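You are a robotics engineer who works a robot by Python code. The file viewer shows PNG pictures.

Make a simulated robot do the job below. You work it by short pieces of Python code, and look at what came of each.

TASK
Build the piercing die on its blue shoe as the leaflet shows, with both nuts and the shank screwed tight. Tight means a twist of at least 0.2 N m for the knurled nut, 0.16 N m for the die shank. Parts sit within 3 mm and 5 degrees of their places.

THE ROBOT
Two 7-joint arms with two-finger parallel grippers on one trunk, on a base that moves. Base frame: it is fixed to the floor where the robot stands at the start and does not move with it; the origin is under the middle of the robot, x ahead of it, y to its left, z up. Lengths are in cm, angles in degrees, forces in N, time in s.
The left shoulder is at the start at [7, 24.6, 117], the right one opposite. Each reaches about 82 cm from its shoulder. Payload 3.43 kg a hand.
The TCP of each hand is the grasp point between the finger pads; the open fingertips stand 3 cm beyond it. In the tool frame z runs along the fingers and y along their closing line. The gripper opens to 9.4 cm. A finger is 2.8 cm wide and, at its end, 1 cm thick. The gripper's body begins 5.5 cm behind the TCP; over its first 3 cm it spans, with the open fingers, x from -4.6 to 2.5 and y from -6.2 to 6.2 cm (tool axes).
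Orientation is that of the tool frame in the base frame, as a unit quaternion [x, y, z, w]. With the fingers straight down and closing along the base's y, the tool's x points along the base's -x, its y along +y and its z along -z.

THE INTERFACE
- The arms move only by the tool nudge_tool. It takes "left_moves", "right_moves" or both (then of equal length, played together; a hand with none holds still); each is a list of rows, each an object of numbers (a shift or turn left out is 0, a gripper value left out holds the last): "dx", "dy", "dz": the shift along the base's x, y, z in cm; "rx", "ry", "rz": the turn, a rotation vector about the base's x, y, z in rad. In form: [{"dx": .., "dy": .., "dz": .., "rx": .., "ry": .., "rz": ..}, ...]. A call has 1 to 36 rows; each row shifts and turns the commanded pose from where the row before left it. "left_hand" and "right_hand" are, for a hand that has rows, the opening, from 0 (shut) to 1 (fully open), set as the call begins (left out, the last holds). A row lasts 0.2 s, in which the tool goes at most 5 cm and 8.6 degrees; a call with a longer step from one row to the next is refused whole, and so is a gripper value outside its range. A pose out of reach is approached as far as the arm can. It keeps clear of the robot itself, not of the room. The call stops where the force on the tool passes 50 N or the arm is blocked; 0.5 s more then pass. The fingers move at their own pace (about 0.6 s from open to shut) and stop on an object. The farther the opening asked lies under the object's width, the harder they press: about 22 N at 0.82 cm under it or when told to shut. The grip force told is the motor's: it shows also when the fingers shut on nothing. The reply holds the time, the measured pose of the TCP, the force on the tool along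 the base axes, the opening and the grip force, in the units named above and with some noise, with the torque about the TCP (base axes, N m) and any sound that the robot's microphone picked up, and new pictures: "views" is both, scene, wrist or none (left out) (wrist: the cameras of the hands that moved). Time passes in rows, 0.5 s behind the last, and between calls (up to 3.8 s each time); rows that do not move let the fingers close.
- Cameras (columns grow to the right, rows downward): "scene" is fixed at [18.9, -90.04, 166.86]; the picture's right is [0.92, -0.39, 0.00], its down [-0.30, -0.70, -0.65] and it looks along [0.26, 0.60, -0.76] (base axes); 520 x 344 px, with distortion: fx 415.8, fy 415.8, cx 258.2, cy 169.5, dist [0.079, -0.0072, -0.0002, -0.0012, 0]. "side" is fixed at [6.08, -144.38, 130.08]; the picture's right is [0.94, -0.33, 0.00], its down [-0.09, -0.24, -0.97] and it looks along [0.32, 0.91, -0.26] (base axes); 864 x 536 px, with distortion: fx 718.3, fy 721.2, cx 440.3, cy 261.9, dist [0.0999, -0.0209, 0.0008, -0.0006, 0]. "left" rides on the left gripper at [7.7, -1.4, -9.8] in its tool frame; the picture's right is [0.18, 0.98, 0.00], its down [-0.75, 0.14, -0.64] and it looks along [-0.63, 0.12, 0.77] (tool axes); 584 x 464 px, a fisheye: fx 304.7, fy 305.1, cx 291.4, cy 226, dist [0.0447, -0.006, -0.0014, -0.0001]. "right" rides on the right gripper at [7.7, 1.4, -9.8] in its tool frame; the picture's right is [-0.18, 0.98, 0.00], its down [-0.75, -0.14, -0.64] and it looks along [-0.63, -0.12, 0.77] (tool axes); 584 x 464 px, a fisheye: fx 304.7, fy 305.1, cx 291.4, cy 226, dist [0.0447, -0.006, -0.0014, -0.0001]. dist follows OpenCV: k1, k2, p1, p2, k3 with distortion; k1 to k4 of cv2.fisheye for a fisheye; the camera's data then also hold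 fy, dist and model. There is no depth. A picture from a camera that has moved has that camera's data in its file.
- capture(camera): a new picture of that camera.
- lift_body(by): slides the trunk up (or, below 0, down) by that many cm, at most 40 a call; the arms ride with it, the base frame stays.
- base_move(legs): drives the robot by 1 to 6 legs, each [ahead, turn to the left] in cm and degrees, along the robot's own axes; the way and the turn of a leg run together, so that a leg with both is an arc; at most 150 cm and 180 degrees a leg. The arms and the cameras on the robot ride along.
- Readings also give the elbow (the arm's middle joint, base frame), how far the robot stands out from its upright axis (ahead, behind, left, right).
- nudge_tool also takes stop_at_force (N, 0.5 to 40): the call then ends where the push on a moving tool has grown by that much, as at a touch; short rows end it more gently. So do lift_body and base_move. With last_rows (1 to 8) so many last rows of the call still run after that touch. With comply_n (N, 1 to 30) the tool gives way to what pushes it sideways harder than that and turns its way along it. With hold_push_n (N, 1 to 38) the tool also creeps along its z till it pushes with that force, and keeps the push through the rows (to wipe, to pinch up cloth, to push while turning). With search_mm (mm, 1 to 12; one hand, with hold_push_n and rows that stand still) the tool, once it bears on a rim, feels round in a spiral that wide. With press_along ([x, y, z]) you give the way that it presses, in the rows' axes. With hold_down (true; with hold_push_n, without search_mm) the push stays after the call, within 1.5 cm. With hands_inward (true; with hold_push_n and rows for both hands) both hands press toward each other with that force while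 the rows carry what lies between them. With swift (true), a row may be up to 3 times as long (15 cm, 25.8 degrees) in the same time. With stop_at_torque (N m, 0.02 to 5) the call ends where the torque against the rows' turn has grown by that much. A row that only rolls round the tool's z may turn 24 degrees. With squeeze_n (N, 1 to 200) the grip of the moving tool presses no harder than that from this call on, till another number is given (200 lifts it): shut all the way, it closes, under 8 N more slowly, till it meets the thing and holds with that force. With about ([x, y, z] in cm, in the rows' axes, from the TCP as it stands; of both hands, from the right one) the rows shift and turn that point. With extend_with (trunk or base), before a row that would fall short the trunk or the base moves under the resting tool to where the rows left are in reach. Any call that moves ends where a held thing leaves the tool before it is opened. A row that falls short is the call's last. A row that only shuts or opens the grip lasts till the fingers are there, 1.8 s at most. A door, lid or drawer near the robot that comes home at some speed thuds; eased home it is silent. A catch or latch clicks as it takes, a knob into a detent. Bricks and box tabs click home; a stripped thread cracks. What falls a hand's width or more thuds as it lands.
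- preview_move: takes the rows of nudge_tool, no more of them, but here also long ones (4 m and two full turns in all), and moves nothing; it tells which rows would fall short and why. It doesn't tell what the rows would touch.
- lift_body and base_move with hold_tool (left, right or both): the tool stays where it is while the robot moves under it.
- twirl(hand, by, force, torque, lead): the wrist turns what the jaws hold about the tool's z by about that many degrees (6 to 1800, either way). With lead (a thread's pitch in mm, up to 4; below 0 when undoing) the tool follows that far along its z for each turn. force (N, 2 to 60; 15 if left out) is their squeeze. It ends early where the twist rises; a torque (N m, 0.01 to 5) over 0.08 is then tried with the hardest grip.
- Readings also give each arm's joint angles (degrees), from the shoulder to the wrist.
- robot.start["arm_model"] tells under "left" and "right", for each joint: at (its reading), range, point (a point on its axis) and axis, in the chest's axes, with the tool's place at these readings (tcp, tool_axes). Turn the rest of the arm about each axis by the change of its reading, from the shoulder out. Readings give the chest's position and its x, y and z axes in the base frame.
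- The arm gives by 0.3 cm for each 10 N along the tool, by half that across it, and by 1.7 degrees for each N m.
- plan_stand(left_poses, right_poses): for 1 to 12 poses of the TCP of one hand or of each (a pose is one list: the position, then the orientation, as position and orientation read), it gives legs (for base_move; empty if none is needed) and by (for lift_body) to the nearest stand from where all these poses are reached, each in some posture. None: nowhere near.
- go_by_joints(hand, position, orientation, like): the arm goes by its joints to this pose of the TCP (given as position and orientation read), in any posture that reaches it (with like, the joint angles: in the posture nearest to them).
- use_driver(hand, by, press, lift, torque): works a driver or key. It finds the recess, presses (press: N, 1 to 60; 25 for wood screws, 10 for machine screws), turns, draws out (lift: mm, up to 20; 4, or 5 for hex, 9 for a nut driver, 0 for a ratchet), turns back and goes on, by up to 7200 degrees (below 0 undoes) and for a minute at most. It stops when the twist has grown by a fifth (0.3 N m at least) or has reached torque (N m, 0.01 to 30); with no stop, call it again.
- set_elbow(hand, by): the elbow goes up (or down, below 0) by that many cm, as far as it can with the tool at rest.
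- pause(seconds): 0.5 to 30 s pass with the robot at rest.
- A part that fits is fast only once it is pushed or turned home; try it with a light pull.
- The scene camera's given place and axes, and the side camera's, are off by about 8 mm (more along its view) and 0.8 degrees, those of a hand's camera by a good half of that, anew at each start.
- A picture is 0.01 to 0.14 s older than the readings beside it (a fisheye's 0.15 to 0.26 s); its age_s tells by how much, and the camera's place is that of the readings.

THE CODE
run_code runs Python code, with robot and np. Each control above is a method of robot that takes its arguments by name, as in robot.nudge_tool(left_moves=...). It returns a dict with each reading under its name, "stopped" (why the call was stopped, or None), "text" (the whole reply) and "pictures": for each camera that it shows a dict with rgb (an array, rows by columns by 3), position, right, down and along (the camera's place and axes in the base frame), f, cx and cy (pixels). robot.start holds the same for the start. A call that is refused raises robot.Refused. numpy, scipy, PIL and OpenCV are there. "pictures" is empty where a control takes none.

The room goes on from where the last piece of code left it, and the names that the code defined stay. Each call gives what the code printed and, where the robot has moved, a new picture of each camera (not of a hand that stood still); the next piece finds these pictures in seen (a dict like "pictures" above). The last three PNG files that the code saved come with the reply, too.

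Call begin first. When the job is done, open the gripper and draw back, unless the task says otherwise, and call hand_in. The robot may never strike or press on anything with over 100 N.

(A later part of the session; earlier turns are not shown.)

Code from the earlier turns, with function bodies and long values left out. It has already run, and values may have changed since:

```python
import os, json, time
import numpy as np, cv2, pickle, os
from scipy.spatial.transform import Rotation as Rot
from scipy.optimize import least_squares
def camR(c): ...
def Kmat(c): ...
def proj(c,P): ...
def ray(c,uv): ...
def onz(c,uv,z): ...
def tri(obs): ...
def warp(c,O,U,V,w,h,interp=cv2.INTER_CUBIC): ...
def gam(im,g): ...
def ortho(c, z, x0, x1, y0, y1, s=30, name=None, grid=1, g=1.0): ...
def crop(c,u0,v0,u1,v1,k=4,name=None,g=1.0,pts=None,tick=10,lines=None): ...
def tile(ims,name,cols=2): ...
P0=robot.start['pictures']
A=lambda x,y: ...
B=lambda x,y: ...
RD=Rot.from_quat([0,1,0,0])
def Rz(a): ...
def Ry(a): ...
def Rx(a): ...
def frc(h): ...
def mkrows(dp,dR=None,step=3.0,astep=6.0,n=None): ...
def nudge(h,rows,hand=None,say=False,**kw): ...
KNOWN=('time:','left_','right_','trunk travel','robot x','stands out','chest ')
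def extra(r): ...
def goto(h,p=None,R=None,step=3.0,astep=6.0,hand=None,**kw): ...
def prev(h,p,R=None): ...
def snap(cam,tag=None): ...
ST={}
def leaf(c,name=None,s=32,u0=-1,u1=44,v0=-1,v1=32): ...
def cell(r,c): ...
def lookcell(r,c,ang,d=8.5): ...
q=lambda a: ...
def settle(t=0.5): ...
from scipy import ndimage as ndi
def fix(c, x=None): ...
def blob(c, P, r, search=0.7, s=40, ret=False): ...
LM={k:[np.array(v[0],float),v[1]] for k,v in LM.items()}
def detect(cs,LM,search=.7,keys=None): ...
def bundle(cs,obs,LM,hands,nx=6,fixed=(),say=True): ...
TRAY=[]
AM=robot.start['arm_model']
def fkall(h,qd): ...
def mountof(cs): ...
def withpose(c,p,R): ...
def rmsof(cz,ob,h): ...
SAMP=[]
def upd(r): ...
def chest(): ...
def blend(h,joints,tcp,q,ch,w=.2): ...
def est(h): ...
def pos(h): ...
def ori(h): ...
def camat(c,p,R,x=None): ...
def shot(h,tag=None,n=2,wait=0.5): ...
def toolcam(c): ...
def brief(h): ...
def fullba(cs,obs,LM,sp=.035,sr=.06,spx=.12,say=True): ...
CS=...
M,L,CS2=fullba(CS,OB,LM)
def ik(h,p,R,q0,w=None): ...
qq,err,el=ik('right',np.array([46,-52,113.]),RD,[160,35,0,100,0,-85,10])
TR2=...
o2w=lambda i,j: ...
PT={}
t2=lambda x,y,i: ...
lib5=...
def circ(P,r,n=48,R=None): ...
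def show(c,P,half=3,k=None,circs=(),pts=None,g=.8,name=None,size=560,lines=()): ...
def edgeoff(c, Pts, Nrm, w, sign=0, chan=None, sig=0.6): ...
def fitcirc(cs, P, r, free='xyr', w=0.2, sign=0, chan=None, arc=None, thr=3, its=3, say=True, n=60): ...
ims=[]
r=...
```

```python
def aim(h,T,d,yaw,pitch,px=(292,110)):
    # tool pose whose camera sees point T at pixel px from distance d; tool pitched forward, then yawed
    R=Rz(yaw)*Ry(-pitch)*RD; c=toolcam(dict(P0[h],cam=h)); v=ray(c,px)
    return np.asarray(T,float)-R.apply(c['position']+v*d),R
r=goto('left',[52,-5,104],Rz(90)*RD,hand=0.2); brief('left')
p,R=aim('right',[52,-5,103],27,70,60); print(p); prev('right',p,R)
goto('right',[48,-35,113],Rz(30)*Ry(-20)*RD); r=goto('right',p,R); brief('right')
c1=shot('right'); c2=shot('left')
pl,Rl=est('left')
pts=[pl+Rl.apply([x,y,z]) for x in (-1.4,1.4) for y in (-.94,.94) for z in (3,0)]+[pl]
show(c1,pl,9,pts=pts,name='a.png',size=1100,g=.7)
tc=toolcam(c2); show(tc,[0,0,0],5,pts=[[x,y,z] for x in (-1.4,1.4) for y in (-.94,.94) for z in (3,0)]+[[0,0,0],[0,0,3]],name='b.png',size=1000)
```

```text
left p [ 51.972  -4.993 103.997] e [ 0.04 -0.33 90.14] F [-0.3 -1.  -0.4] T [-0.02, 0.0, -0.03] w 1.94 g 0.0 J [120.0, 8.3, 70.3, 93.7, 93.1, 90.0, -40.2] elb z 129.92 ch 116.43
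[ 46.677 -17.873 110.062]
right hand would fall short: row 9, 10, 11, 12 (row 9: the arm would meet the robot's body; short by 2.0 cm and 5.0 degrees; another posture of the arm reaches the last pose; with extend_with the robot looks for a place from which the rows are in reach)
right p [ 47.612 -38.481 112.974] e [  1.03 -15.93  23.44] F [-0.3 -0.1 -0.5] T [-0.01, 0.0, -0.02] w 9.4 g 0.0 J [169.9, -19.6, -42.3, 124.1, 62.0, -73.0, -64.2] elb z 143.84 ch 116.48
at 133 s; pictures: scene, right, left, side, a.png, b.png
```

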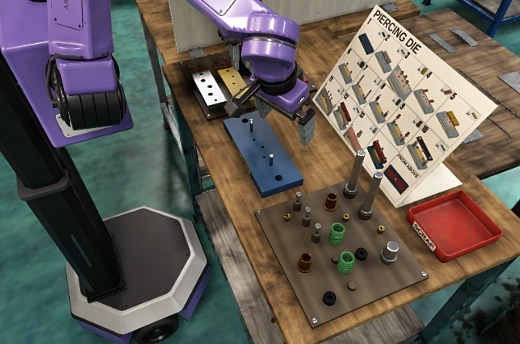

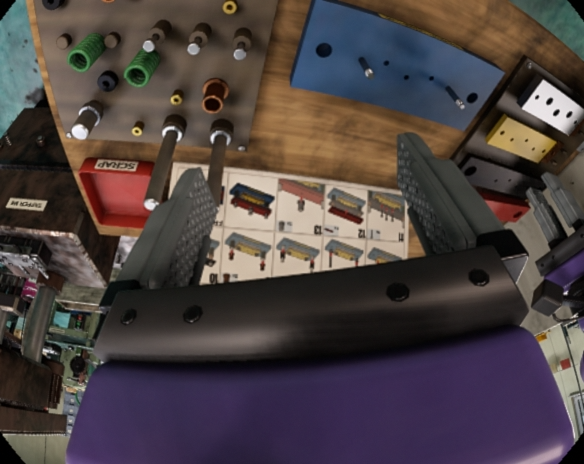

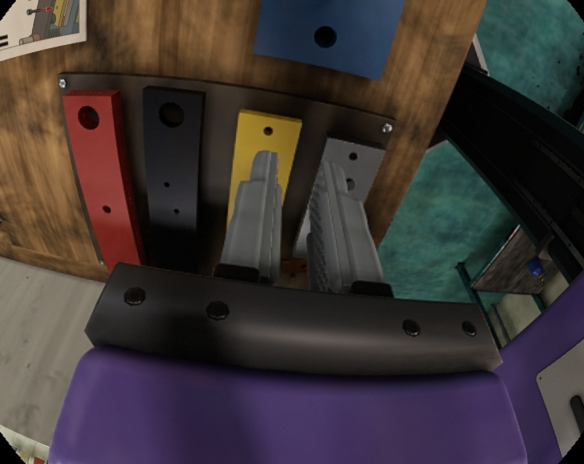

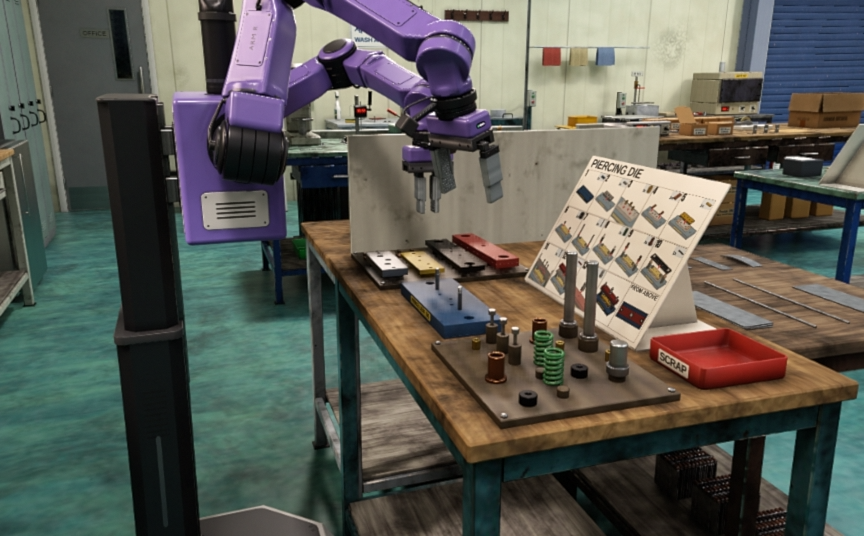

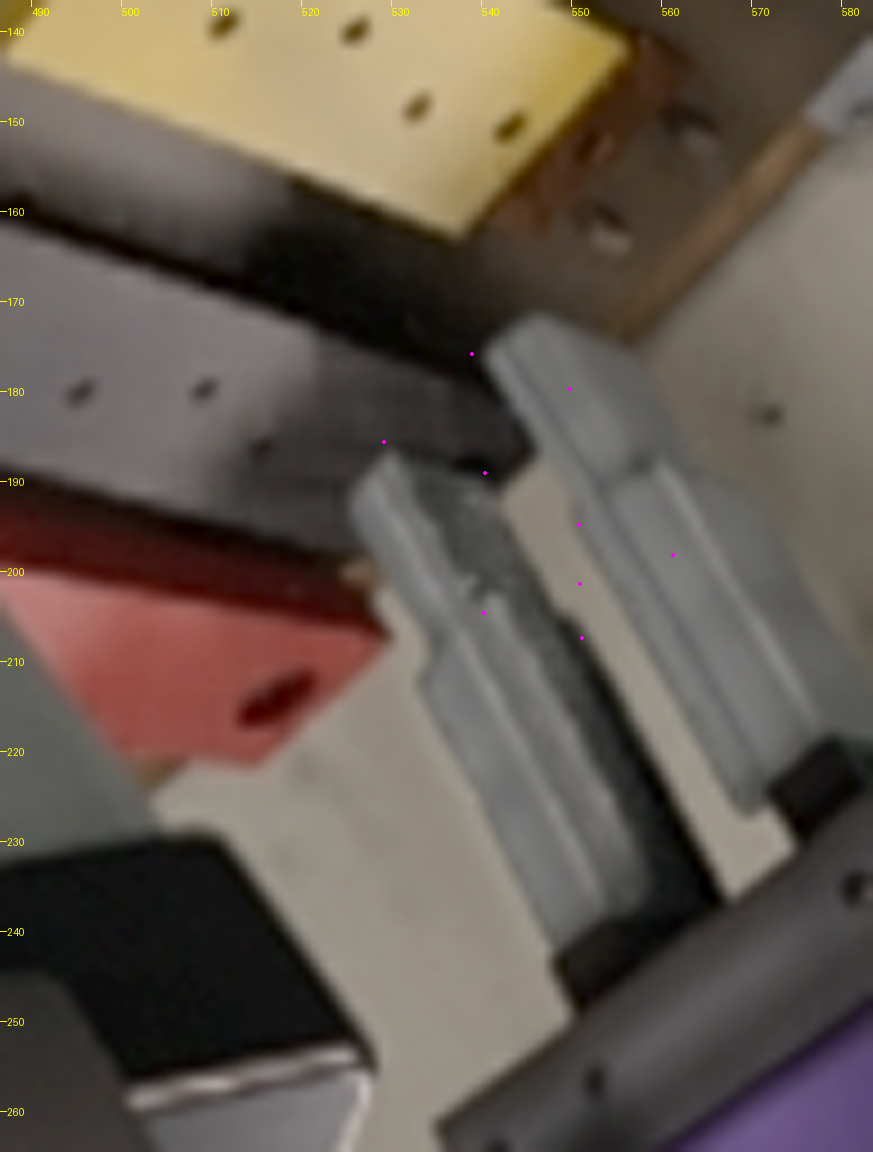

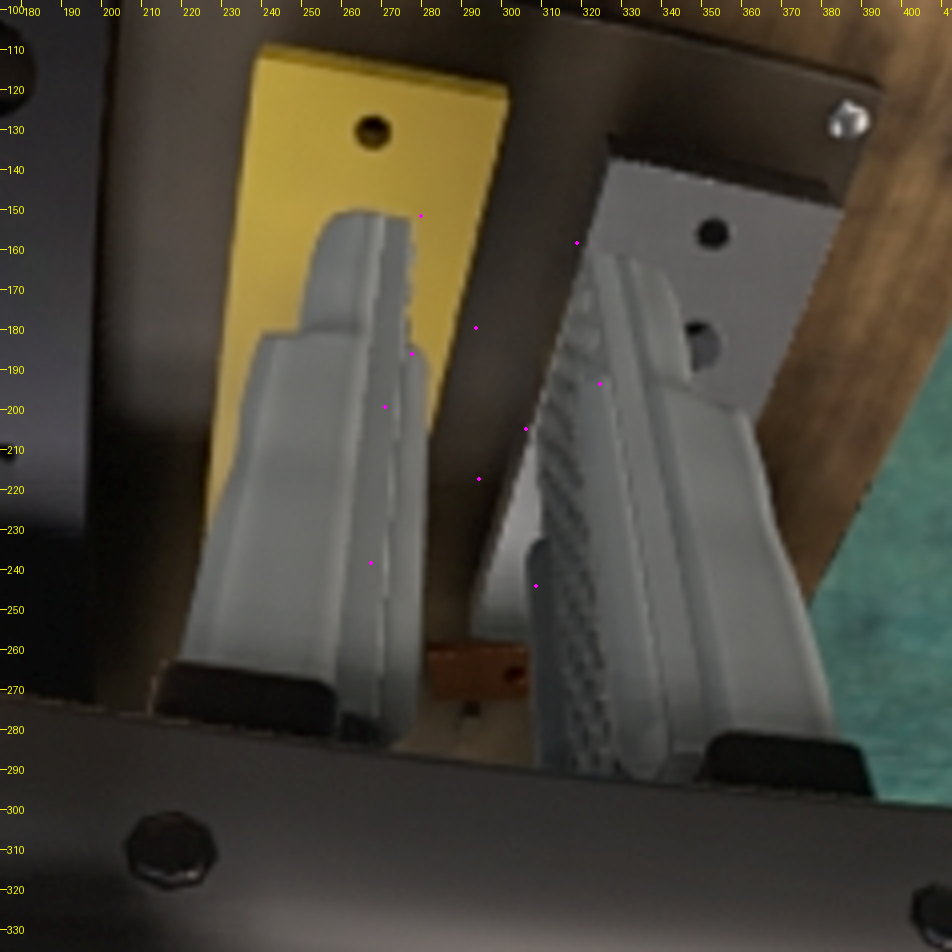

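```python
print(r['text'][-900:]); print(r.keys())
lib6=r'''
class Short(Exception): pass
def chk(h,rows):
    t=robot.preview_move(**{h+'_moves':rows})['text']
    if 'every row is in reach' not in t: raise Short(t)
def nudge(h,rows,hand=None,say=False,**kw):
    a={h+'_moves':rows}
    if hand is not None: a[h+'_hand']=float(hand)
    r=upd(robot.nudge_tool(**a,**kw))
    e=' | '.join(l for l in r['text'].split('\n') if l.strip() and not l.startswith(KNOWN) and 'joints allow a turn' not in l)
    if e: print('   >>',e)
    return r
def goto(h,p=None,R=None,step=3.0,astep=6.0,hand=None,check=True,**kw):
    p=pos(h) if p is None else np.asarray(p,float)
    dR=None if R is None else R*ori(h).inv()
    rows=mkrows(p-pos(h),dR,step,astep)
    while rows:
        if check: chk(h,rows[:36])
        r=nudge(h,rows[:36],hand=hand,**kw); rows=rows[36:]
        if r['stopped']: break
    return r
def rel(h,d,dR=None,step=2.0,astep=6.,**kw):
    return nudge(h,mkrows(d,dR,step,astep),**kw)
def fine(h,p,R,tol=.04,atol=.12,n=3,**kw):
    p=np.asarray(p,float); r=goto(h,p,R,**kw)
    for i in range(n):
        if r['stopped']: break
        if np.linalg.norm(p-pos(h))<tol and np.degrees((R*ori(h).inv()).magnitude())<atol: break
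        r=goto(h,p,R,check=False)
    return r
def grip(h,w,sq=None,n=1):
    kw={} if sq is None else dict(squeeze_n=sq)
    r=nudge(h,[{'dx':0.0}]*n,hand=np.clip(w/9.4,0,1),**kw); return r
def byj(h,p,R,like):
    qq,err,el=ik(h,np.array(p,float),R,like)
    r=upd(robot.go_by_joints(hand=h,position=[float(v) for v in p],orientation=[float(v) for v in R.as_quat()],like=[float(v) for v in qq])); 
    if extra(r): print('   >>',extra(r))
    return r
'''
open('lib6.py','w').write(lib6); exec(lib6)
rel('right',[0,0,0.01]); brief('right')
goto('right',[48,-50,112],RD); brief('right')
```

```text
-0.01]
left_width: 1.94
left_finger_force: 0.1
left_joint angles: [120.0, 8.2, 70.2, 93.7, 93.1, 89.9, -40.1]
left_elbow: [41.88, 26.02, 129.92]
right_position: [47.7, -38.51, 112.91]
right_orientation: [-0.202, 0.97, 0.037, 0.134]
right_contact_force: [-0.3, -0.1, -0.5]
right_wrist_torque: [-0.01, 0.0, -0.02]
right_width: 9.4
right_finger_force: 0.0
right_joint angles: [169.9, -19.6, -42.3, 124.1, 62.0, -73.0, -64.2]
right_elbow: [23.25, -16.84, 143.84]
right hand out of reach, approached as far as the arm can: row 1 (row 1: the arm would meet the robot's body; short by 1.9 cm and 6.0 degrees)
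right joints allow a turn about the tool's z of: [0.0, -100.0]
trunk travel left (down, up): [-74.5, 9.5]
robot x, y, heading: [9.18, -0.16, 0.2]
stands out: [49.0, 27.2, 32.4, 47.1]
chest position: [8.98, 0.05, 116.48]
chest axes: [[1.0, 0.0, -0.0001], [0.0, 1.0, -0.0001], [0.0001, 0.0001, 1.0]]
dict_keys(['stopped', 'text', 'time', 'left_position', 'left_orientation', 'left_contact_force', 'left_wrist_torque', 'left_width', 'left_finger_force', 'left_joint angles', 'left_elbow', 'right_position', 'right_orientation', 'right_contact_force', 'right_wrist_torque', 'right_width', 'right_finger_force', 'right_joint angles', 'right_elbow', 'right hand out of reach, approached as far as the arm can', "right joints allow a turn about the tool's z of", 'trunk travel left (down, up)', 'robot x, y, heading', 'stands out', 'chest position', 'chest axes', 'pictures'])
right p [ 47.609 -38.492 112.953] e [  1.1  -15.96  23.41] F [0.6 0.4 0.1] T [0.01, -0.01, 0.0] w 9.4 g 0.2 J [169.9, -19.5, -42.3, 124.1, 62.0, -73.0, -64.2] elb z 143.84 ch 116.48
right p [ 47.914 -50.049 112.073] e [-0.28  0.02  0.14] F [-0.5 -1.2  0.6] T [-0.01, 0.01, -0.01] w 9.4 g 0.1 J [150.7, -9.4, -55.1, 103.9, 54.2, -80.9, -39.3] elb z 140.85 ch 116.53
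at 135 s; pictures: scene, right, side
```

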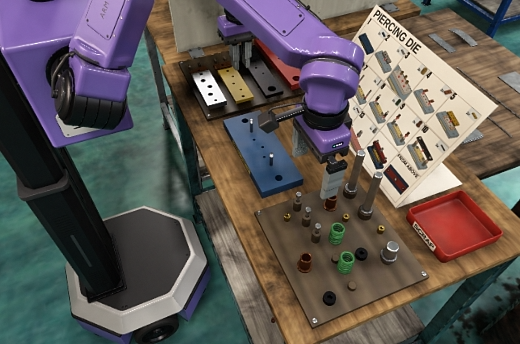

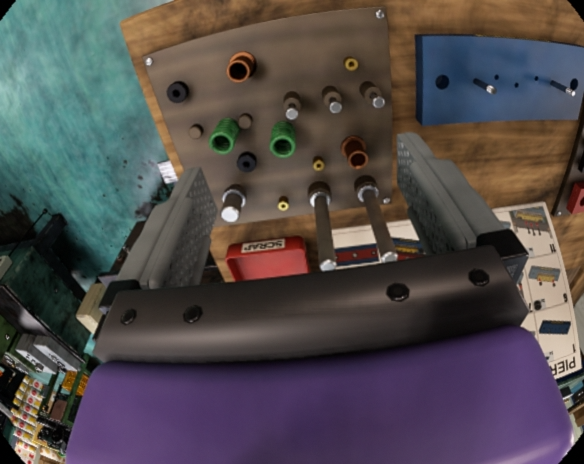

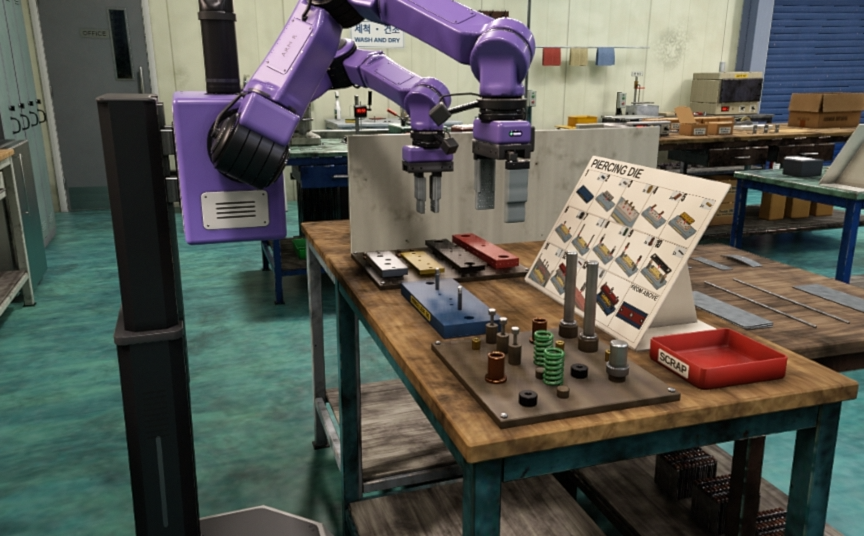

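```python
goto('right',[50,-56,112],RD)
SC=(LM['sL'][0]+LM['sR'][0])/2; d=LM['sL'][0]-LM['sR'][0]; SY=-np.degrees(np.arctan2(d[0],d[1])); print(SC,SY)
def S(x,y,z=0): return SC+Rz(SY).apply([x,y,z])
SV=[]
for p,a in (([50.4,-21.9,97],90),([50.4,-10,97],90),([48,-16,97],20),([47,-25,97],20)):
    fine('left',p,Rz(a)*RD,hand=1); SV.append(shot('left')); brief('left')
goto('left',[46,-2,102],Rz(90)*RD)
ims=[]
for c in SV:
    for y in (6.4,-6.4):
        uv=proj(c,S(0,y,3))
        if 10<uv[1]<290: ims.append(show(c,S(0,y,2.5),2.6,circs=[(S(0,y,4.2),.37),(S(0,y,0),.37)],g=.7))
tile(ims,'a.png',3)
```

```text
[ 50.41  -21.927  87.563] -0.3943484211045803
left p [ 50.351 -21.941  96.923] e [ 0.18  0.05 90.05] F [-0.6  0.3 -0.4] T [-0.01, 0.01, 0.0] w 9.43 g 0.1 J [93.9, -23.6, 84.4, 56.2, 64.5, 104.0, -43.2] elb z 117.84 ch 116.4
left p [ 50.332 -10.066  97.078] e [ 0.27  0.1  89.54] F [ 0.5 -0.6 -0.6] T [0.02, 0.03, 0.01] w 9.43 g 0.0 J [94.6, 2.6, 84.8, 88.8, 63.0, 102.6, -36.7] elb z 118.74 ch 116.59
left p [ 47.981 -16.043  96.961] e [ 0.01  0.01 20.02] F [-0.3 -0.2 -0.2] T [-0.01, -0.03, 0.01] w 9.43 g 0.1 J [99.1, -9.5, 80.8, 79.9, 71.2, 97.4, -101.8] elb z 120.52 ch 116.59
Traceback (most recent call last):
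  File "code25", line 7, in <module>
    fine('left',p,Rz(a)*RD,hand=1); SV.append(shot('left')); brief('left')
    ~~~~^^^^^^^^^^^^^^^^^^^^^^^^^^
Short: left hand would fall short: row 4 (row 4: joint 2 at its end (1 is at the shoulder); short by 2.3 cm and 0.0 degrees; no clear posture reaches the last pose from here; it does with the tool turned by [-14.0, -5.0, 0.0] degrees about the base axes; with extend_with the robot looks for a place from which the rows are in reach)
at 149 s; pictures: scene, right, left, side
```

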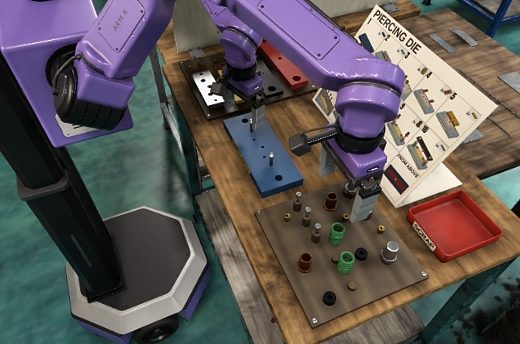

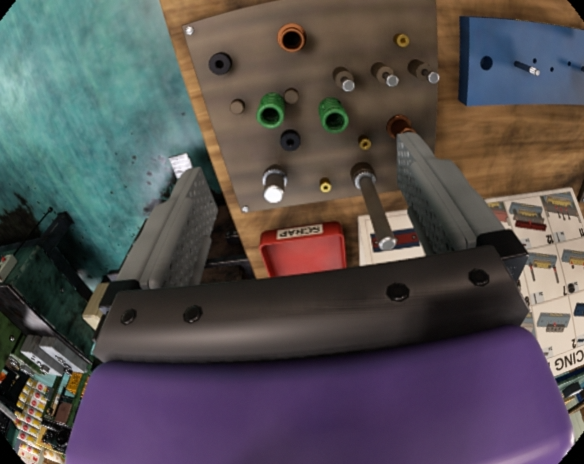

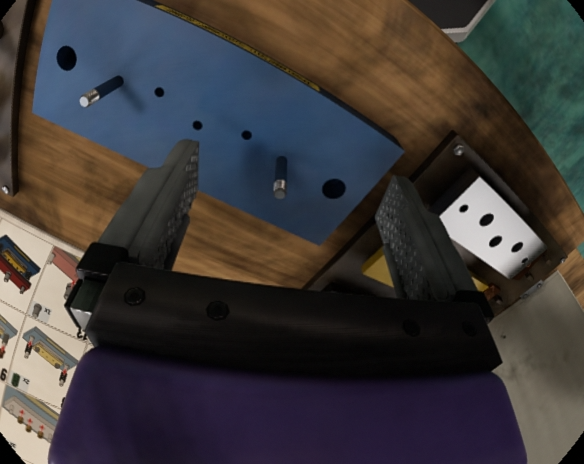

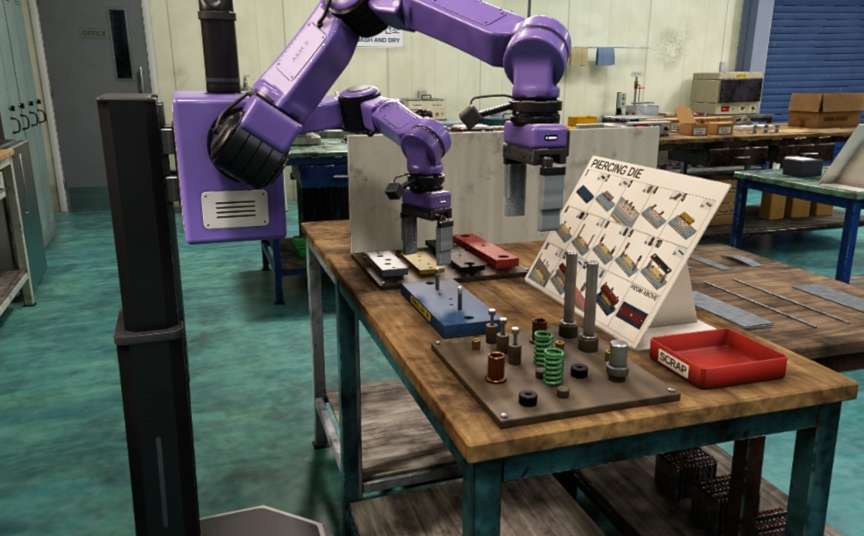

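```python
ims=[]
for c in SV:
    for y in (6.4,-6.4):
        uv=proj(c,S(0,y,3))
        if 10<uv[1]<290: ims.append(show(c,S(0,y,2.5),2.6,circs=[(S(0,y,4.2),.37),(S(0,y,0),.37)],g=.7))
tile(ims,'a.png',3)
print('partition',tri([(snap('side'),[349,137]),(CS2[11+0],[522,111])]))
goto('left',[48,-8,112],RD); brief('left')
goto('left',[46,2,114],RD); brief('left')
goto('right',[47,-48,114],RD); brief('right')
r=upd(robot.lift_body(by=4)); brief('left'); brief('right')
```

```text
partition (array([ 40.304,   4.784, 116.283]), [[8.5, 1.0], [-218.8, 116.3]])
left p [ 47.991  -8.025 111.992] e [-0.17 -0.21  0.09] F [-0.1 -0.9 -0.1] T [-0.02, -0.02, 0.0] w 9.43 g 0.2 J [114.6, 6.8, 89.0, 92.1, 78.4, 110.7, -130.5] elb z 129.13 ch 117.11
left p [ 46.03    2.142 114.163] e [-0.07  0.11  0.03] F [-0.7  0.3 -0.2] T [0.0, -0.02, -0.01] w 9.43 g 0.1 J [118.2, 26.8, 89.9, 110.1, 80.6, 113.8, -133.4] elb z 129.94 ch 117.11
right p [ 47.001 -47.971 113.941] e [-0.03 -0.05 -0.11] F [-0.6 -1.2  0.4] T [-0.02, -0.03, -0.04] w 9.4 g 0.0 J [153.9, -13.3, -54.6, 107.2, 54.5, -83.0, -37.5] elb z 142.33 ch 116.9
left p [ 46.106   2.086 118.003] e [-0.01  0.22  0.03] F [0.4 0.1 0. ] T [0.02, 0.02, -0.02] w 9.43 g 0.0 J [118.0, 26.6, 90.2, 109.7, 80.3, 114.4, -133.8] elb z 133.64 ch 120.9
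right p [ 47.022 -47.99  117.87 ] e [ 0.14  0.01 -0.12] F [0.1 0.  0.6] T [-0.01, 0.01, 0.03] w 9.4 g 0.1 J [153.6, -13.3, -54.8, 107.1, 54.9, -83.3, -37.6] elb z 145.86 ch 120.9
at 155 s; pictures: scene, right, left, side, a.png
```

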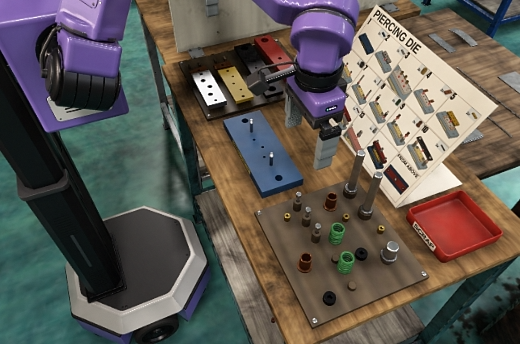

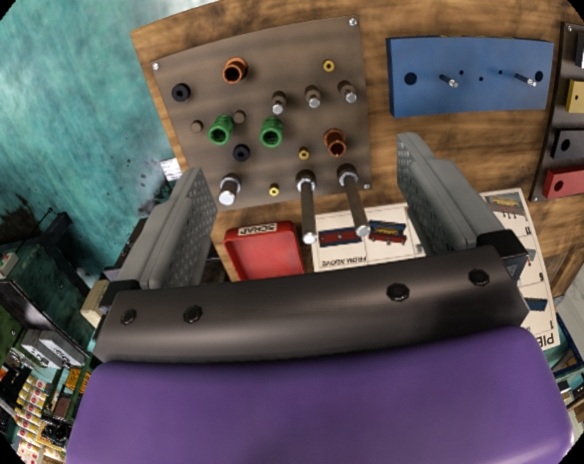

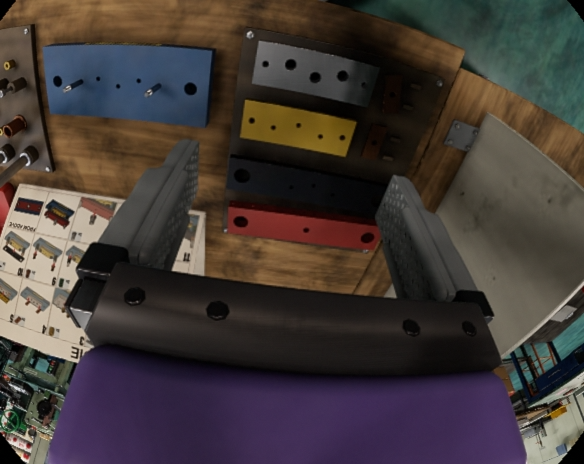

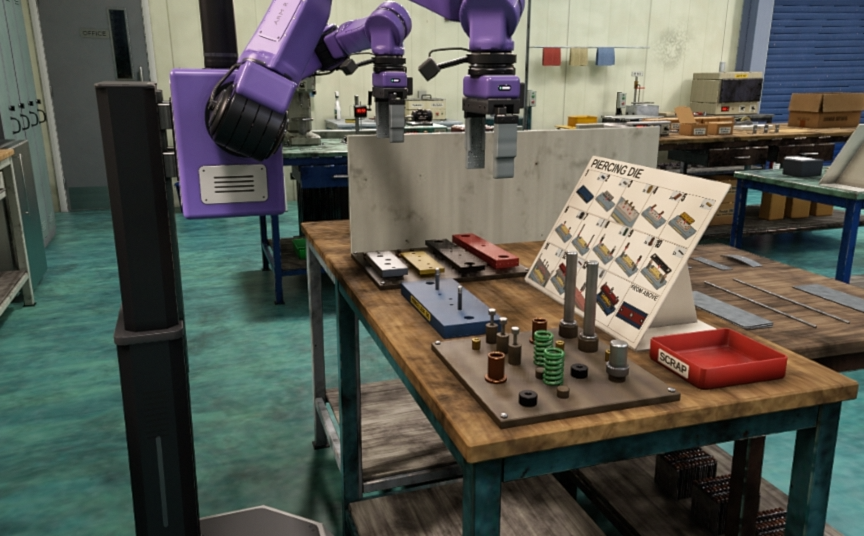

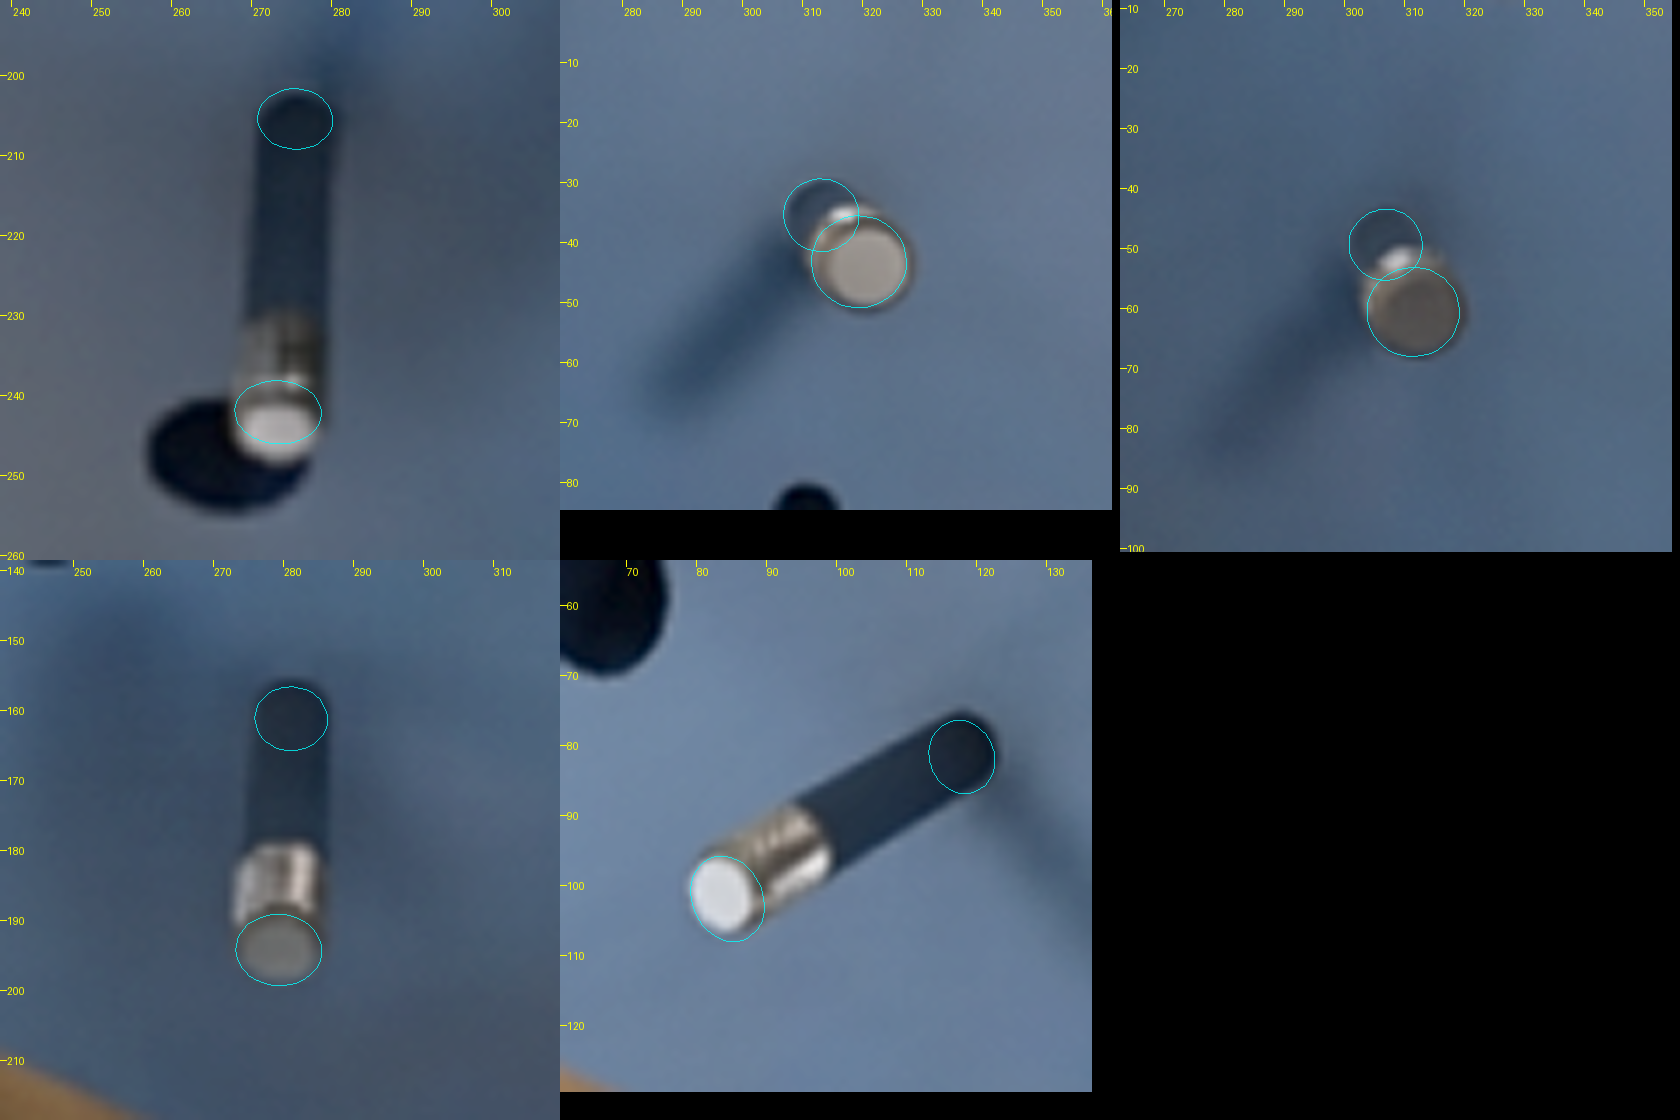

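```python
r=upd(robot.base_move(legs=[[-9,0],[0,-60],[11.5,0],[0,60]])); print(r['text'])
```

```text
time: 162.8
left_position: [42.7, -7.87, 118.08]
left_orientation: [-0.002, 1.0, 0.002, -0.003]
left_contact_force: [-0.1, 0.0, -0.2]
left_wrist_torque: [0.03, -0.01, 0.01]
left_width: 9.43
left_finger_force: 0.0
left_joint angles: [118.1, 26.5, 90.2, 109.8, 80.4, 114.5, -133.7]
left_elbow: [36.73, 24.79, 133.52]
right_position: [44.06, -58.02, 117.85]
right_orientation: [-0.001, 1.0, 0.001, 0.0]
right_contact_force: [-0.1, -0.6, 0.5]
right_wrist_torque: [-0.01, -0.03, 0.0]
right_width: 9.4
right_finger_force: 0.1
right_joint angles: [153.7, -13.2, -54.7, 107.1, 54.7, -83.2, -37.5]
right_elbow: [27.17, -30.31, 145.88]
trunk travel left (down, up): [-78.9, 5.1]
robot x, y, heading: [5.63, -10.01, 0.2]
stands out: [43.9, 27.2, 40.5, 54.3]
chest position: [5.86, -9.94, 120.83]
chest axes: [[1.0, 0.0036, -0.0001], [-0.0036, 1.0, 0.0005], [0.0001, -0.0005, 1.0]]
at 163 s; pictures: scene, right, left, side
```

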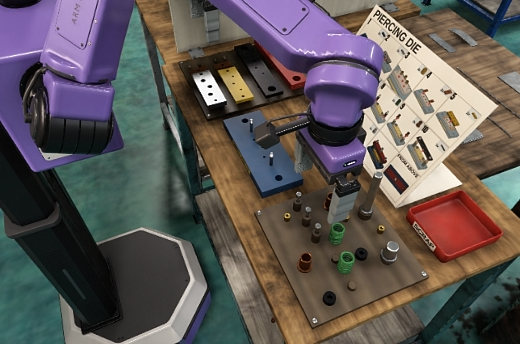

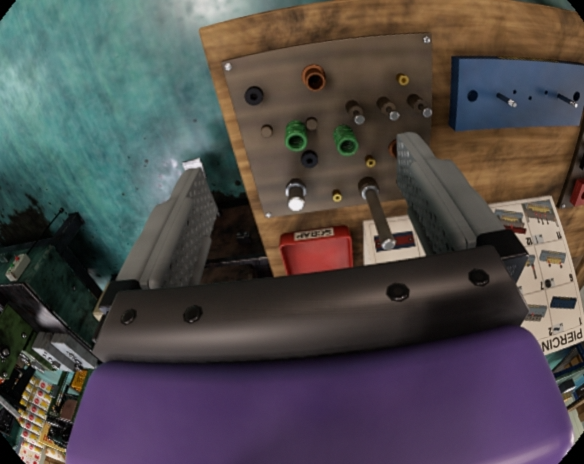

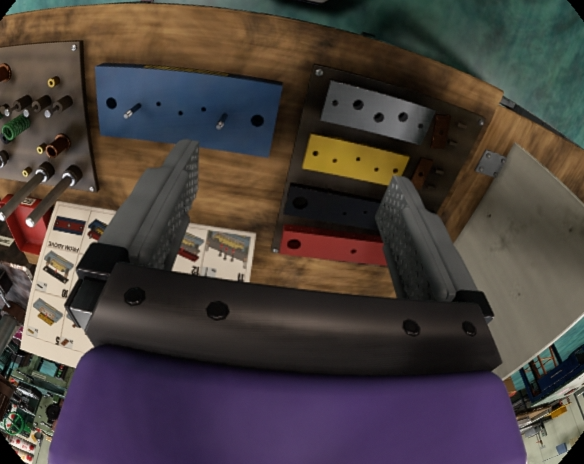

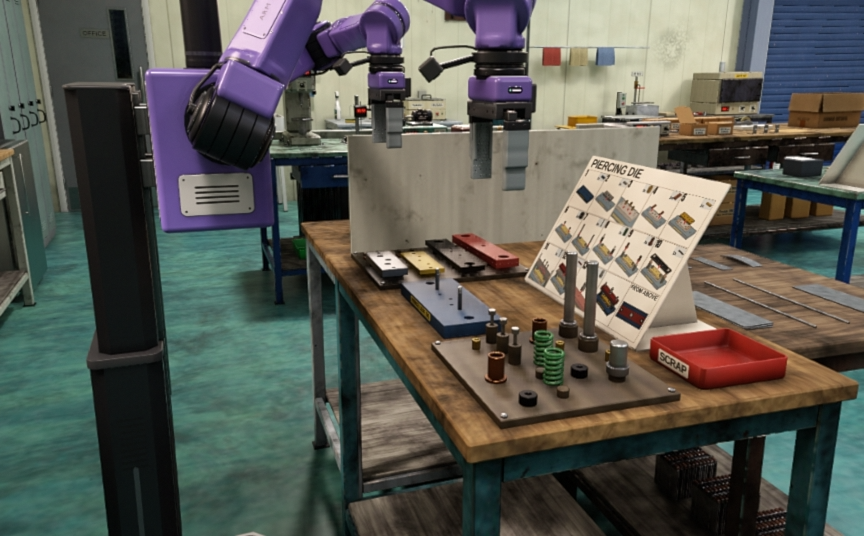

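```python
r=upd(robot.base_move(legs=[[3.2,0]])); print(r['robot x, y, heading'],r['chest position'],r['chest axes'],r['stopped'])
lib7=r'''
def fkw(h,joints,z=0.):
    p,Rm,pts,_=fkall(h,joints); R=Rz(CH[2]); return R.apply(p)+[CH[0],CH[1],z],R*Rot.from_matrix(Rm),R.apply(pts)+[CH[0],CH[1],z]
def upd(r):
    for k,v in r.items():
        if k not in ('pictures',): ST[k]=v
    if 'chest position' in r:
        for h in ('left','right'):
            p=np.array(r[h+'_position']); last=[s for s in SAMP[-60:] if s[0]==h]
            if (not last or np.linalg.norm(last[-1][1]-p)>1.0):
                SAMP.append((h,p,p-fkw(h,r[h+'_joint angles'])[0],r['chest position'][2]))
    return r
def chestz():
    cz=ST['chest position'][2]; S=SAMP[-200:]
    d=np.array([s[2][2] for s in S]); z=np.array([s[3] for s in S]); w=np.exp(-np.abs(z-cz)/0.05)
    return cz+np.sum(w*(d-z))/(w.sum()+1)
def chest(): return np.array([CH[0],CH[1],chestz()])
def blend(h,joints,tcp,q,z,w=.2):
    p,Rf,_=fkw(h,joints,z); Rq=Rot.from_quat(q)
    return (1-w)*p+w*np.array(tcp),Rot.from_rotvec(w*(Rq*Rf.inv()).as_rotvec())*Rf
def est(h): return blend(h,ST[h+'_joint angles'],ST[h+'_position'],ST[h+'_orientation'],chestz())
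'''
open('lib7.py','w').write(lib7); exec(lib7)
CH=np.array([r['chest position'][0],r['chest position'][1],np.degrees(r['chest axes'][0][1])]); SAMP=[]; upd(r)
NV=[]
goto('right',[50,-56,114],RD)
for p,a in (([50,-8,104],0),([50,-20,102],0),([50,-16,102],45),([50,-20,100],90),([50,4,102],90),([50,4,102],0),([52,8,110],0)):
    goto('left',p,Rz(a)*RD); c=shot('left'); c['z']=chestz(); NV.append(c); brief('left')
for p,a in (([50,-40,110],0),([50,-28,102],0),([50,-20,100],0),([50,-22,102],45),([50,-22,102],-45),([50,-30,108],0),([50,-56,112],0)):
    goto('right',p,Rz(a)*RD); c=shot('right'); c['z']=chestz(); NV.append(c); brief('right')
ON=detect(NV,LM,.6,keys=[k for k in LM if k[0] in 'swy'])
def f(x):
    o=[]
    for i,c in enumerate(NV):
        p,Rm,_,_=fkall(c['cam'],c['joints']); R=Rz(x[2]); cc=camat(c,R.apply(p)+[x[0],x[1],c['z']+x[3]],R*Rot.from_matrix(Rm))
        ob=[q for q in ON if q[0]==i]
        if ob: o.append(((proj(cc,np.array([LM[q[1]][0] for q in ob]))-np.array([q[2] for q in ob]))/np.sqrt(len(ob))).ravel())
    return np.concatenate(o)
o=least_squares(f,np.r_[CH,0]); print(CH,o.x,np.sqrt(2*o.cost/len(NV)/2))
print(np.mean([s[2] for s in SAMP],0),np.std([s[2] for s in SAMP],0))
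```

```text
[9.15, -9.67, 0.2] [8.75, -9.81, 120.95] [[1.0, 0.0032, 0.0018], [-0.0032, 1.0, 0.0], [-0.0018, 0.0, 1.0]] None
left p [ 49.957  -7.898 103.959] e [ 0.07 -0.04  0.29] F [ 0.3 -0.2  0.3] T [-0.03, -0.01, -0.01] w 9.43 g 0.1 J [104.2, 25.1, 79.6, 109.2, 70.7, 98.4, -127.8] elb z 127.03 ch 120.9
left p [ 49.966 -20.078 102.078] e [ 0.04 -0.04 -0.27] F [-0.2  0.3  0.4] T [0.03, -0.01, 0.03] w 9.43 g 0.1 J [99.8, 1.5, 81.0, 88.6, 70.1, 98.1, -124.8] elb z 125.4 ch 120.92
left p [ 50.071 -16.059 101.862] e [-0.12 -0.   45.04] F [-0.2 -0.6  0.2] T [-0.01, -0.02, -0.02] w 9.43 g 0.1 J [96.2, 9.9, 83.8, 96.4, 64.0, 101.4, -80.7] elb z 123.92 ch 121.11
left p [ 49.89  -19.976 100.03 ] e [-0.15 -0.01 89.66] F [ 0.6 -0.5 -0.1] T [-0.01, -0.01, 0.03] w 9.43 g 0.0 J [90.8, 2.3, 86.0, 88.9, 58.1, 104.0, -36.6] elb z 121.43 ch 121.11
left p [ 49.999   3.957 102.117] e [ 0.19 -0.12 90.16] F [-0.7  0.8  0.5] T [-0.01, 0.01, 0.05] w 9.43 g 0.1 J [96.9, 48.7, 83.2, 121.1, 60.3, 104.6, -50.9] elb z 123.08 ch 120.89
left p [ 50.111   3.956 101.844] e [0.07 0.07 0.05] F [-0.2 -0.4  0.1] T [0.02, -0.03, 0.01] w 9.43 g 0.0 J [104.5, 47.7, 74.9, 121.0, 66.4, 97.8, -138.4] elb z 125.58 ch 120.86
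left p [ 51.893   8.048 110.018] e [ 0.1   0.06 -0.02] F [ 0.3  0.2 -0.7] T [0.02, 0.03, 0.02] w 9.43 g 0.0 J [115.8, 52.9, 75.7, 117.3, 72.0, 108.1, -152.5] elb z 128.69 ch 120.86
right p [ 49.9   -40.015 110.067] e [ 0.   -0.04 -0.08] F [ 0.4  0.4 -0.1] T [0.0, -0.04, 0.0] w 9.4 g 0.0 J [167.3, -14.8, -16.8, 122.5, 38.9, -60.1, -12.1] elb z 147.53 ch 120.87
right p [ 50.028 -28.057 101.853] e [0. 0. 0.] F [-0.4  0.9 -1.2] T [-0.02, -0.03, -0.03] w 9.4 g 0.1 J [159.9, -12.0, 6.6, 124.0, 26.1, -41.1, 8.5] elb z 146.36 ch 120.92
right p [ 49.903 -19.923 100.029] e [0.02 0.02 0.  ] F [-1.   0.2  0.2] T [-0.01, 0.01, -0.04] w 9.4 g 0.0 J [155.0, -12.3, 19.7, 118.8, 14.2, -39.1, 29.8] elb z 145.29 ch 120.94
right p [ 50.139 -22.036 102.024] e [ 0.12 -0.04 45.07] F [-0.8  0.4  0.9] T [-0.01, -0.07, -0.03] w 9.4 g 0.1 J [154.5, 1.1, 22.1, 120.2, -5.5, -43.6, -0.4] elb z 145.98 ch 120.85
right p [ 50.001 -22.02  102.015] e [ -0.2    0.14 -44.95] F [ 1.1  0.6 -0.4] T [0.01, -0.03, -0.03] w 9.4 g 0.1 J [158.4, -9.8, 17.4, 120.3, 15.0, -42.4, 72.6] elb z 146.31 ch 120.88
right p [ 49.949 -29.998 108.074] e [ 0.05 -0.09 -0.27] F [-0.3 -0.2 -0.5] T [0.0, -0.02, 0.0] w 9.4 g 0.1 J [166.3, 11.8, 12.6, 123.7, -5.2, -54.5, 38.4] elb z 148.08 ch 120.91
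right p [ 50.07  -55.912 112.031] e [-0.12  0.05  0.13] F [-0.5  0.1 -1.2] T [0.0, -0.02, 0.03] w 9.4 g 0.1 J [170.7, 90.3, 26.0, 107.9, -35.0, -134.6, 68.6] elb z 121.7 ch 120.88
[ 8.75  -9.81   0.183] [ 9.004 -9.956  0.228 -0.024] 0.3966170060039164
[  0.228  -0.125 120.935] [0.074 0.063 0.077]
at 202 s; pictures: scene, right, left, side
```

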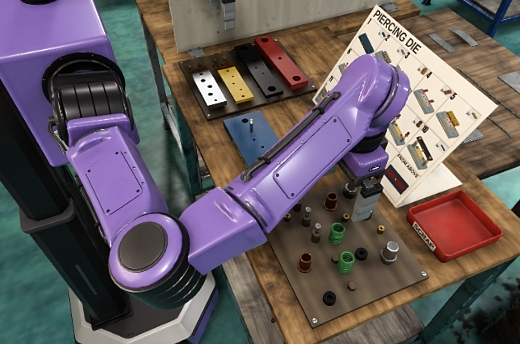

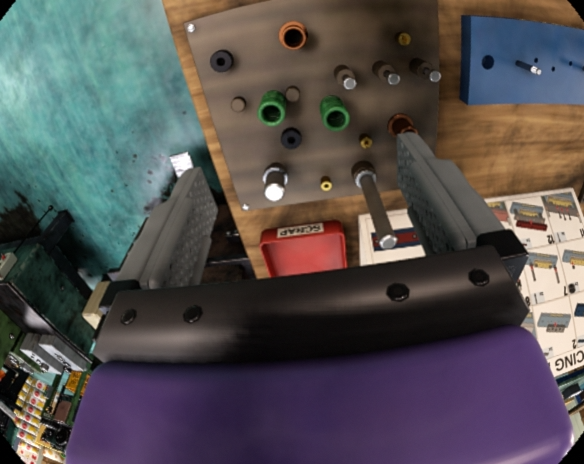

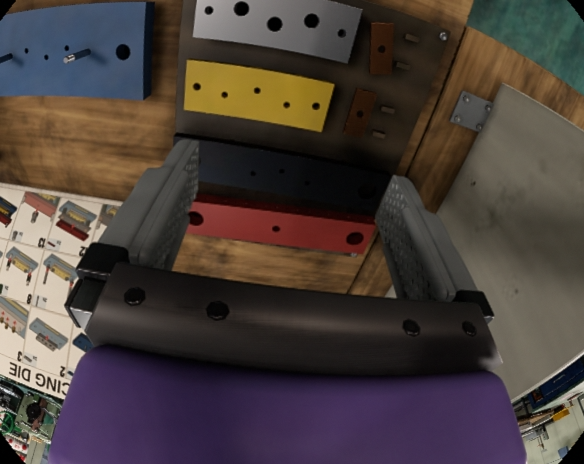

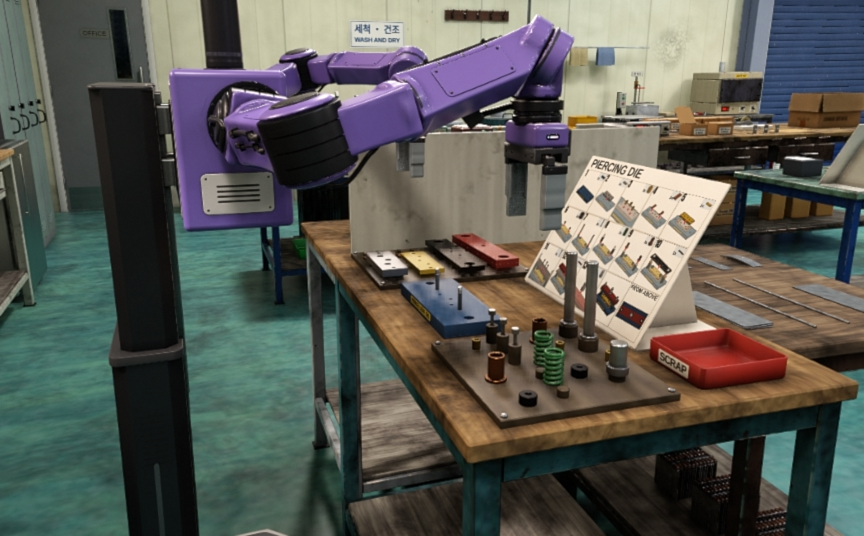

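```python
CH=np.array([9.0,-9.95,0.228]); SAMP=[(s[0],s[1],s[2],s[3]) for s in SAMP]
CSa=[camat(c,c['p'],c['R']) for c in CS]+[camat(c,*blend(c['cam'],c['joints'],c['tcp'],c['q'],c['z'])) for c in NV]
OB=detect(CSa,LM,.3)
t=time.time(); M,L,CS2=fullba(CSa,OB,LM,sp=.03,sr=.045,spx=.08); print(time.time()-t)
MNT=M
for k in L: LM[k][0]=L[k]
SC=(LM['sL'][0]+LM['sR'][0])/2; d=LM['sL'][0]-LM['sR'][0]; SY=-np.degrees(np.arctan2(d[0],d[1])); print(SC,SY,MNT['left'][0],MNT['right'][0])
for k in ('s1','s2','s3','sL','sR'): print(k,Rz(-SY).apply(LM[k][0]-SC))
def plateframe(a,b):
    c=(a+b)/2; d=b-a; return c,-np.degrees(np.arctan2(d[0],d[1]))
WC,WY=plateframe(LM['w0'][0],LM['w4'][0]); print(WC,WY,[Rz(-WY).apply(LM['w%d'%i][0]-WC) for i in range(5)])
YC,YY=plateframe(LM['y0'][0],LM['y4'][0]); print(YC,YY,[Rz(-YY).apply(LM['y%d'%i][0]-YC) for i in range(5)])
goto('left',[47,5,102],Rz(90)*RD,hand=7.0/9.4)
fine('left',WC+[0,0,5.5],Rz(90+WY)*RD); brief('left')
c=shot('left')
ortho(c,WC[2],40,58,-5,15,55,'a.png',g=.7)
```

```text
px rms 0.05106946656653127 pose rms [0.021 0.021 0.045 0.025 0.025 0.052]
left [ 0.001 -0.    -0.005  0.012  0.019 -0.002] sd [0.014 0.012 0.038 0.019 0.027 0.031]
right [-0.     0.006 -0.007  0.016  0.001 -0.002] sd [0.017 0.016 0.038 0.025 0.028 0.031]
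k0 [62.475 -2.324 88.519] 17 1.216
s1 [ 49.934 -18.597  87.565] 33 0.33
s2 [ 50.91  -21.932  87.57 ] 34 0.326
s3 [ 49.889 -25.252  87.57 ] 32 0.327
sL [ 50.484 -10.928  87.567] 28 0.895
sR [ 50.334 -32.918  87.583] 20 0.888
w0 [45.544 -1.283 88.857] 22 0.399
w1 [45.062  1.786 88.864] 21 0.707
w2 [46.082  5.113 88.865] 21 0.706
w3 [45.104  8.443 88.875] 20 0.704
w4 [45.631 11.506 88.865] 11 0.39
y0 [53.608 -1.954 88.274] 30 0.401
y1 [54.14   1.115 88.271] 28 0.322
y2 [53.169  4.454 88.27 ] 25 0.323
y3 [54.201  7.774 88.278] 23 0.319
y4 [53.728 10.844 88.279] 21 0.403
57.10618877410889
[ 50.409 -21.923  87.575] -0.3897883128144286 [ 7.784 -1.654 -9.962] [  7.396   1.004 -10.086]
s1 [-0.497  3.322 -0.01 ]
s2 [ 0.501 -0.006 -0.005]
s3 [-0.497 -3.332 -0.005]
sL [-0.    10.996 -0.008]
sR [  0.    -10.996   0.008]
[45.587  5.112 88.861] -0.39115246944106247 [array([ 0.   , -6.395, -0.004]), array([-0.502, -3.329,  0.003]), array([0.495, 0.005, 0.004]), array([-0.506,  3.328,  0.014]), array([-0.   ,  6.395,  0.004])]
[53.668  4.445 88.277] -0.5366765079831284 [array([ 0.   , -6.4  , -0.003]), array([ 0.503, -3.325, -0.006]), array([-0.499,  0.004, -0.006]), array([0.502, 3.334, 0.002]), array([-0.   ,  6.4  ,  0.003])]
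left p [45.583  5.036 94.331] e [-0.02 -0.3  89.88] F [ 0.8 -0.3  0.3] T [-0.01, 0.04, -0.03] w 7.01 g 0.0 J [92.5, 53.3, 75.2, 130.2, 54.0, 95.3, -41.7] elb z 120.19 ch 119.82
at 209 s; pictures: scene, left, side, a.png
```

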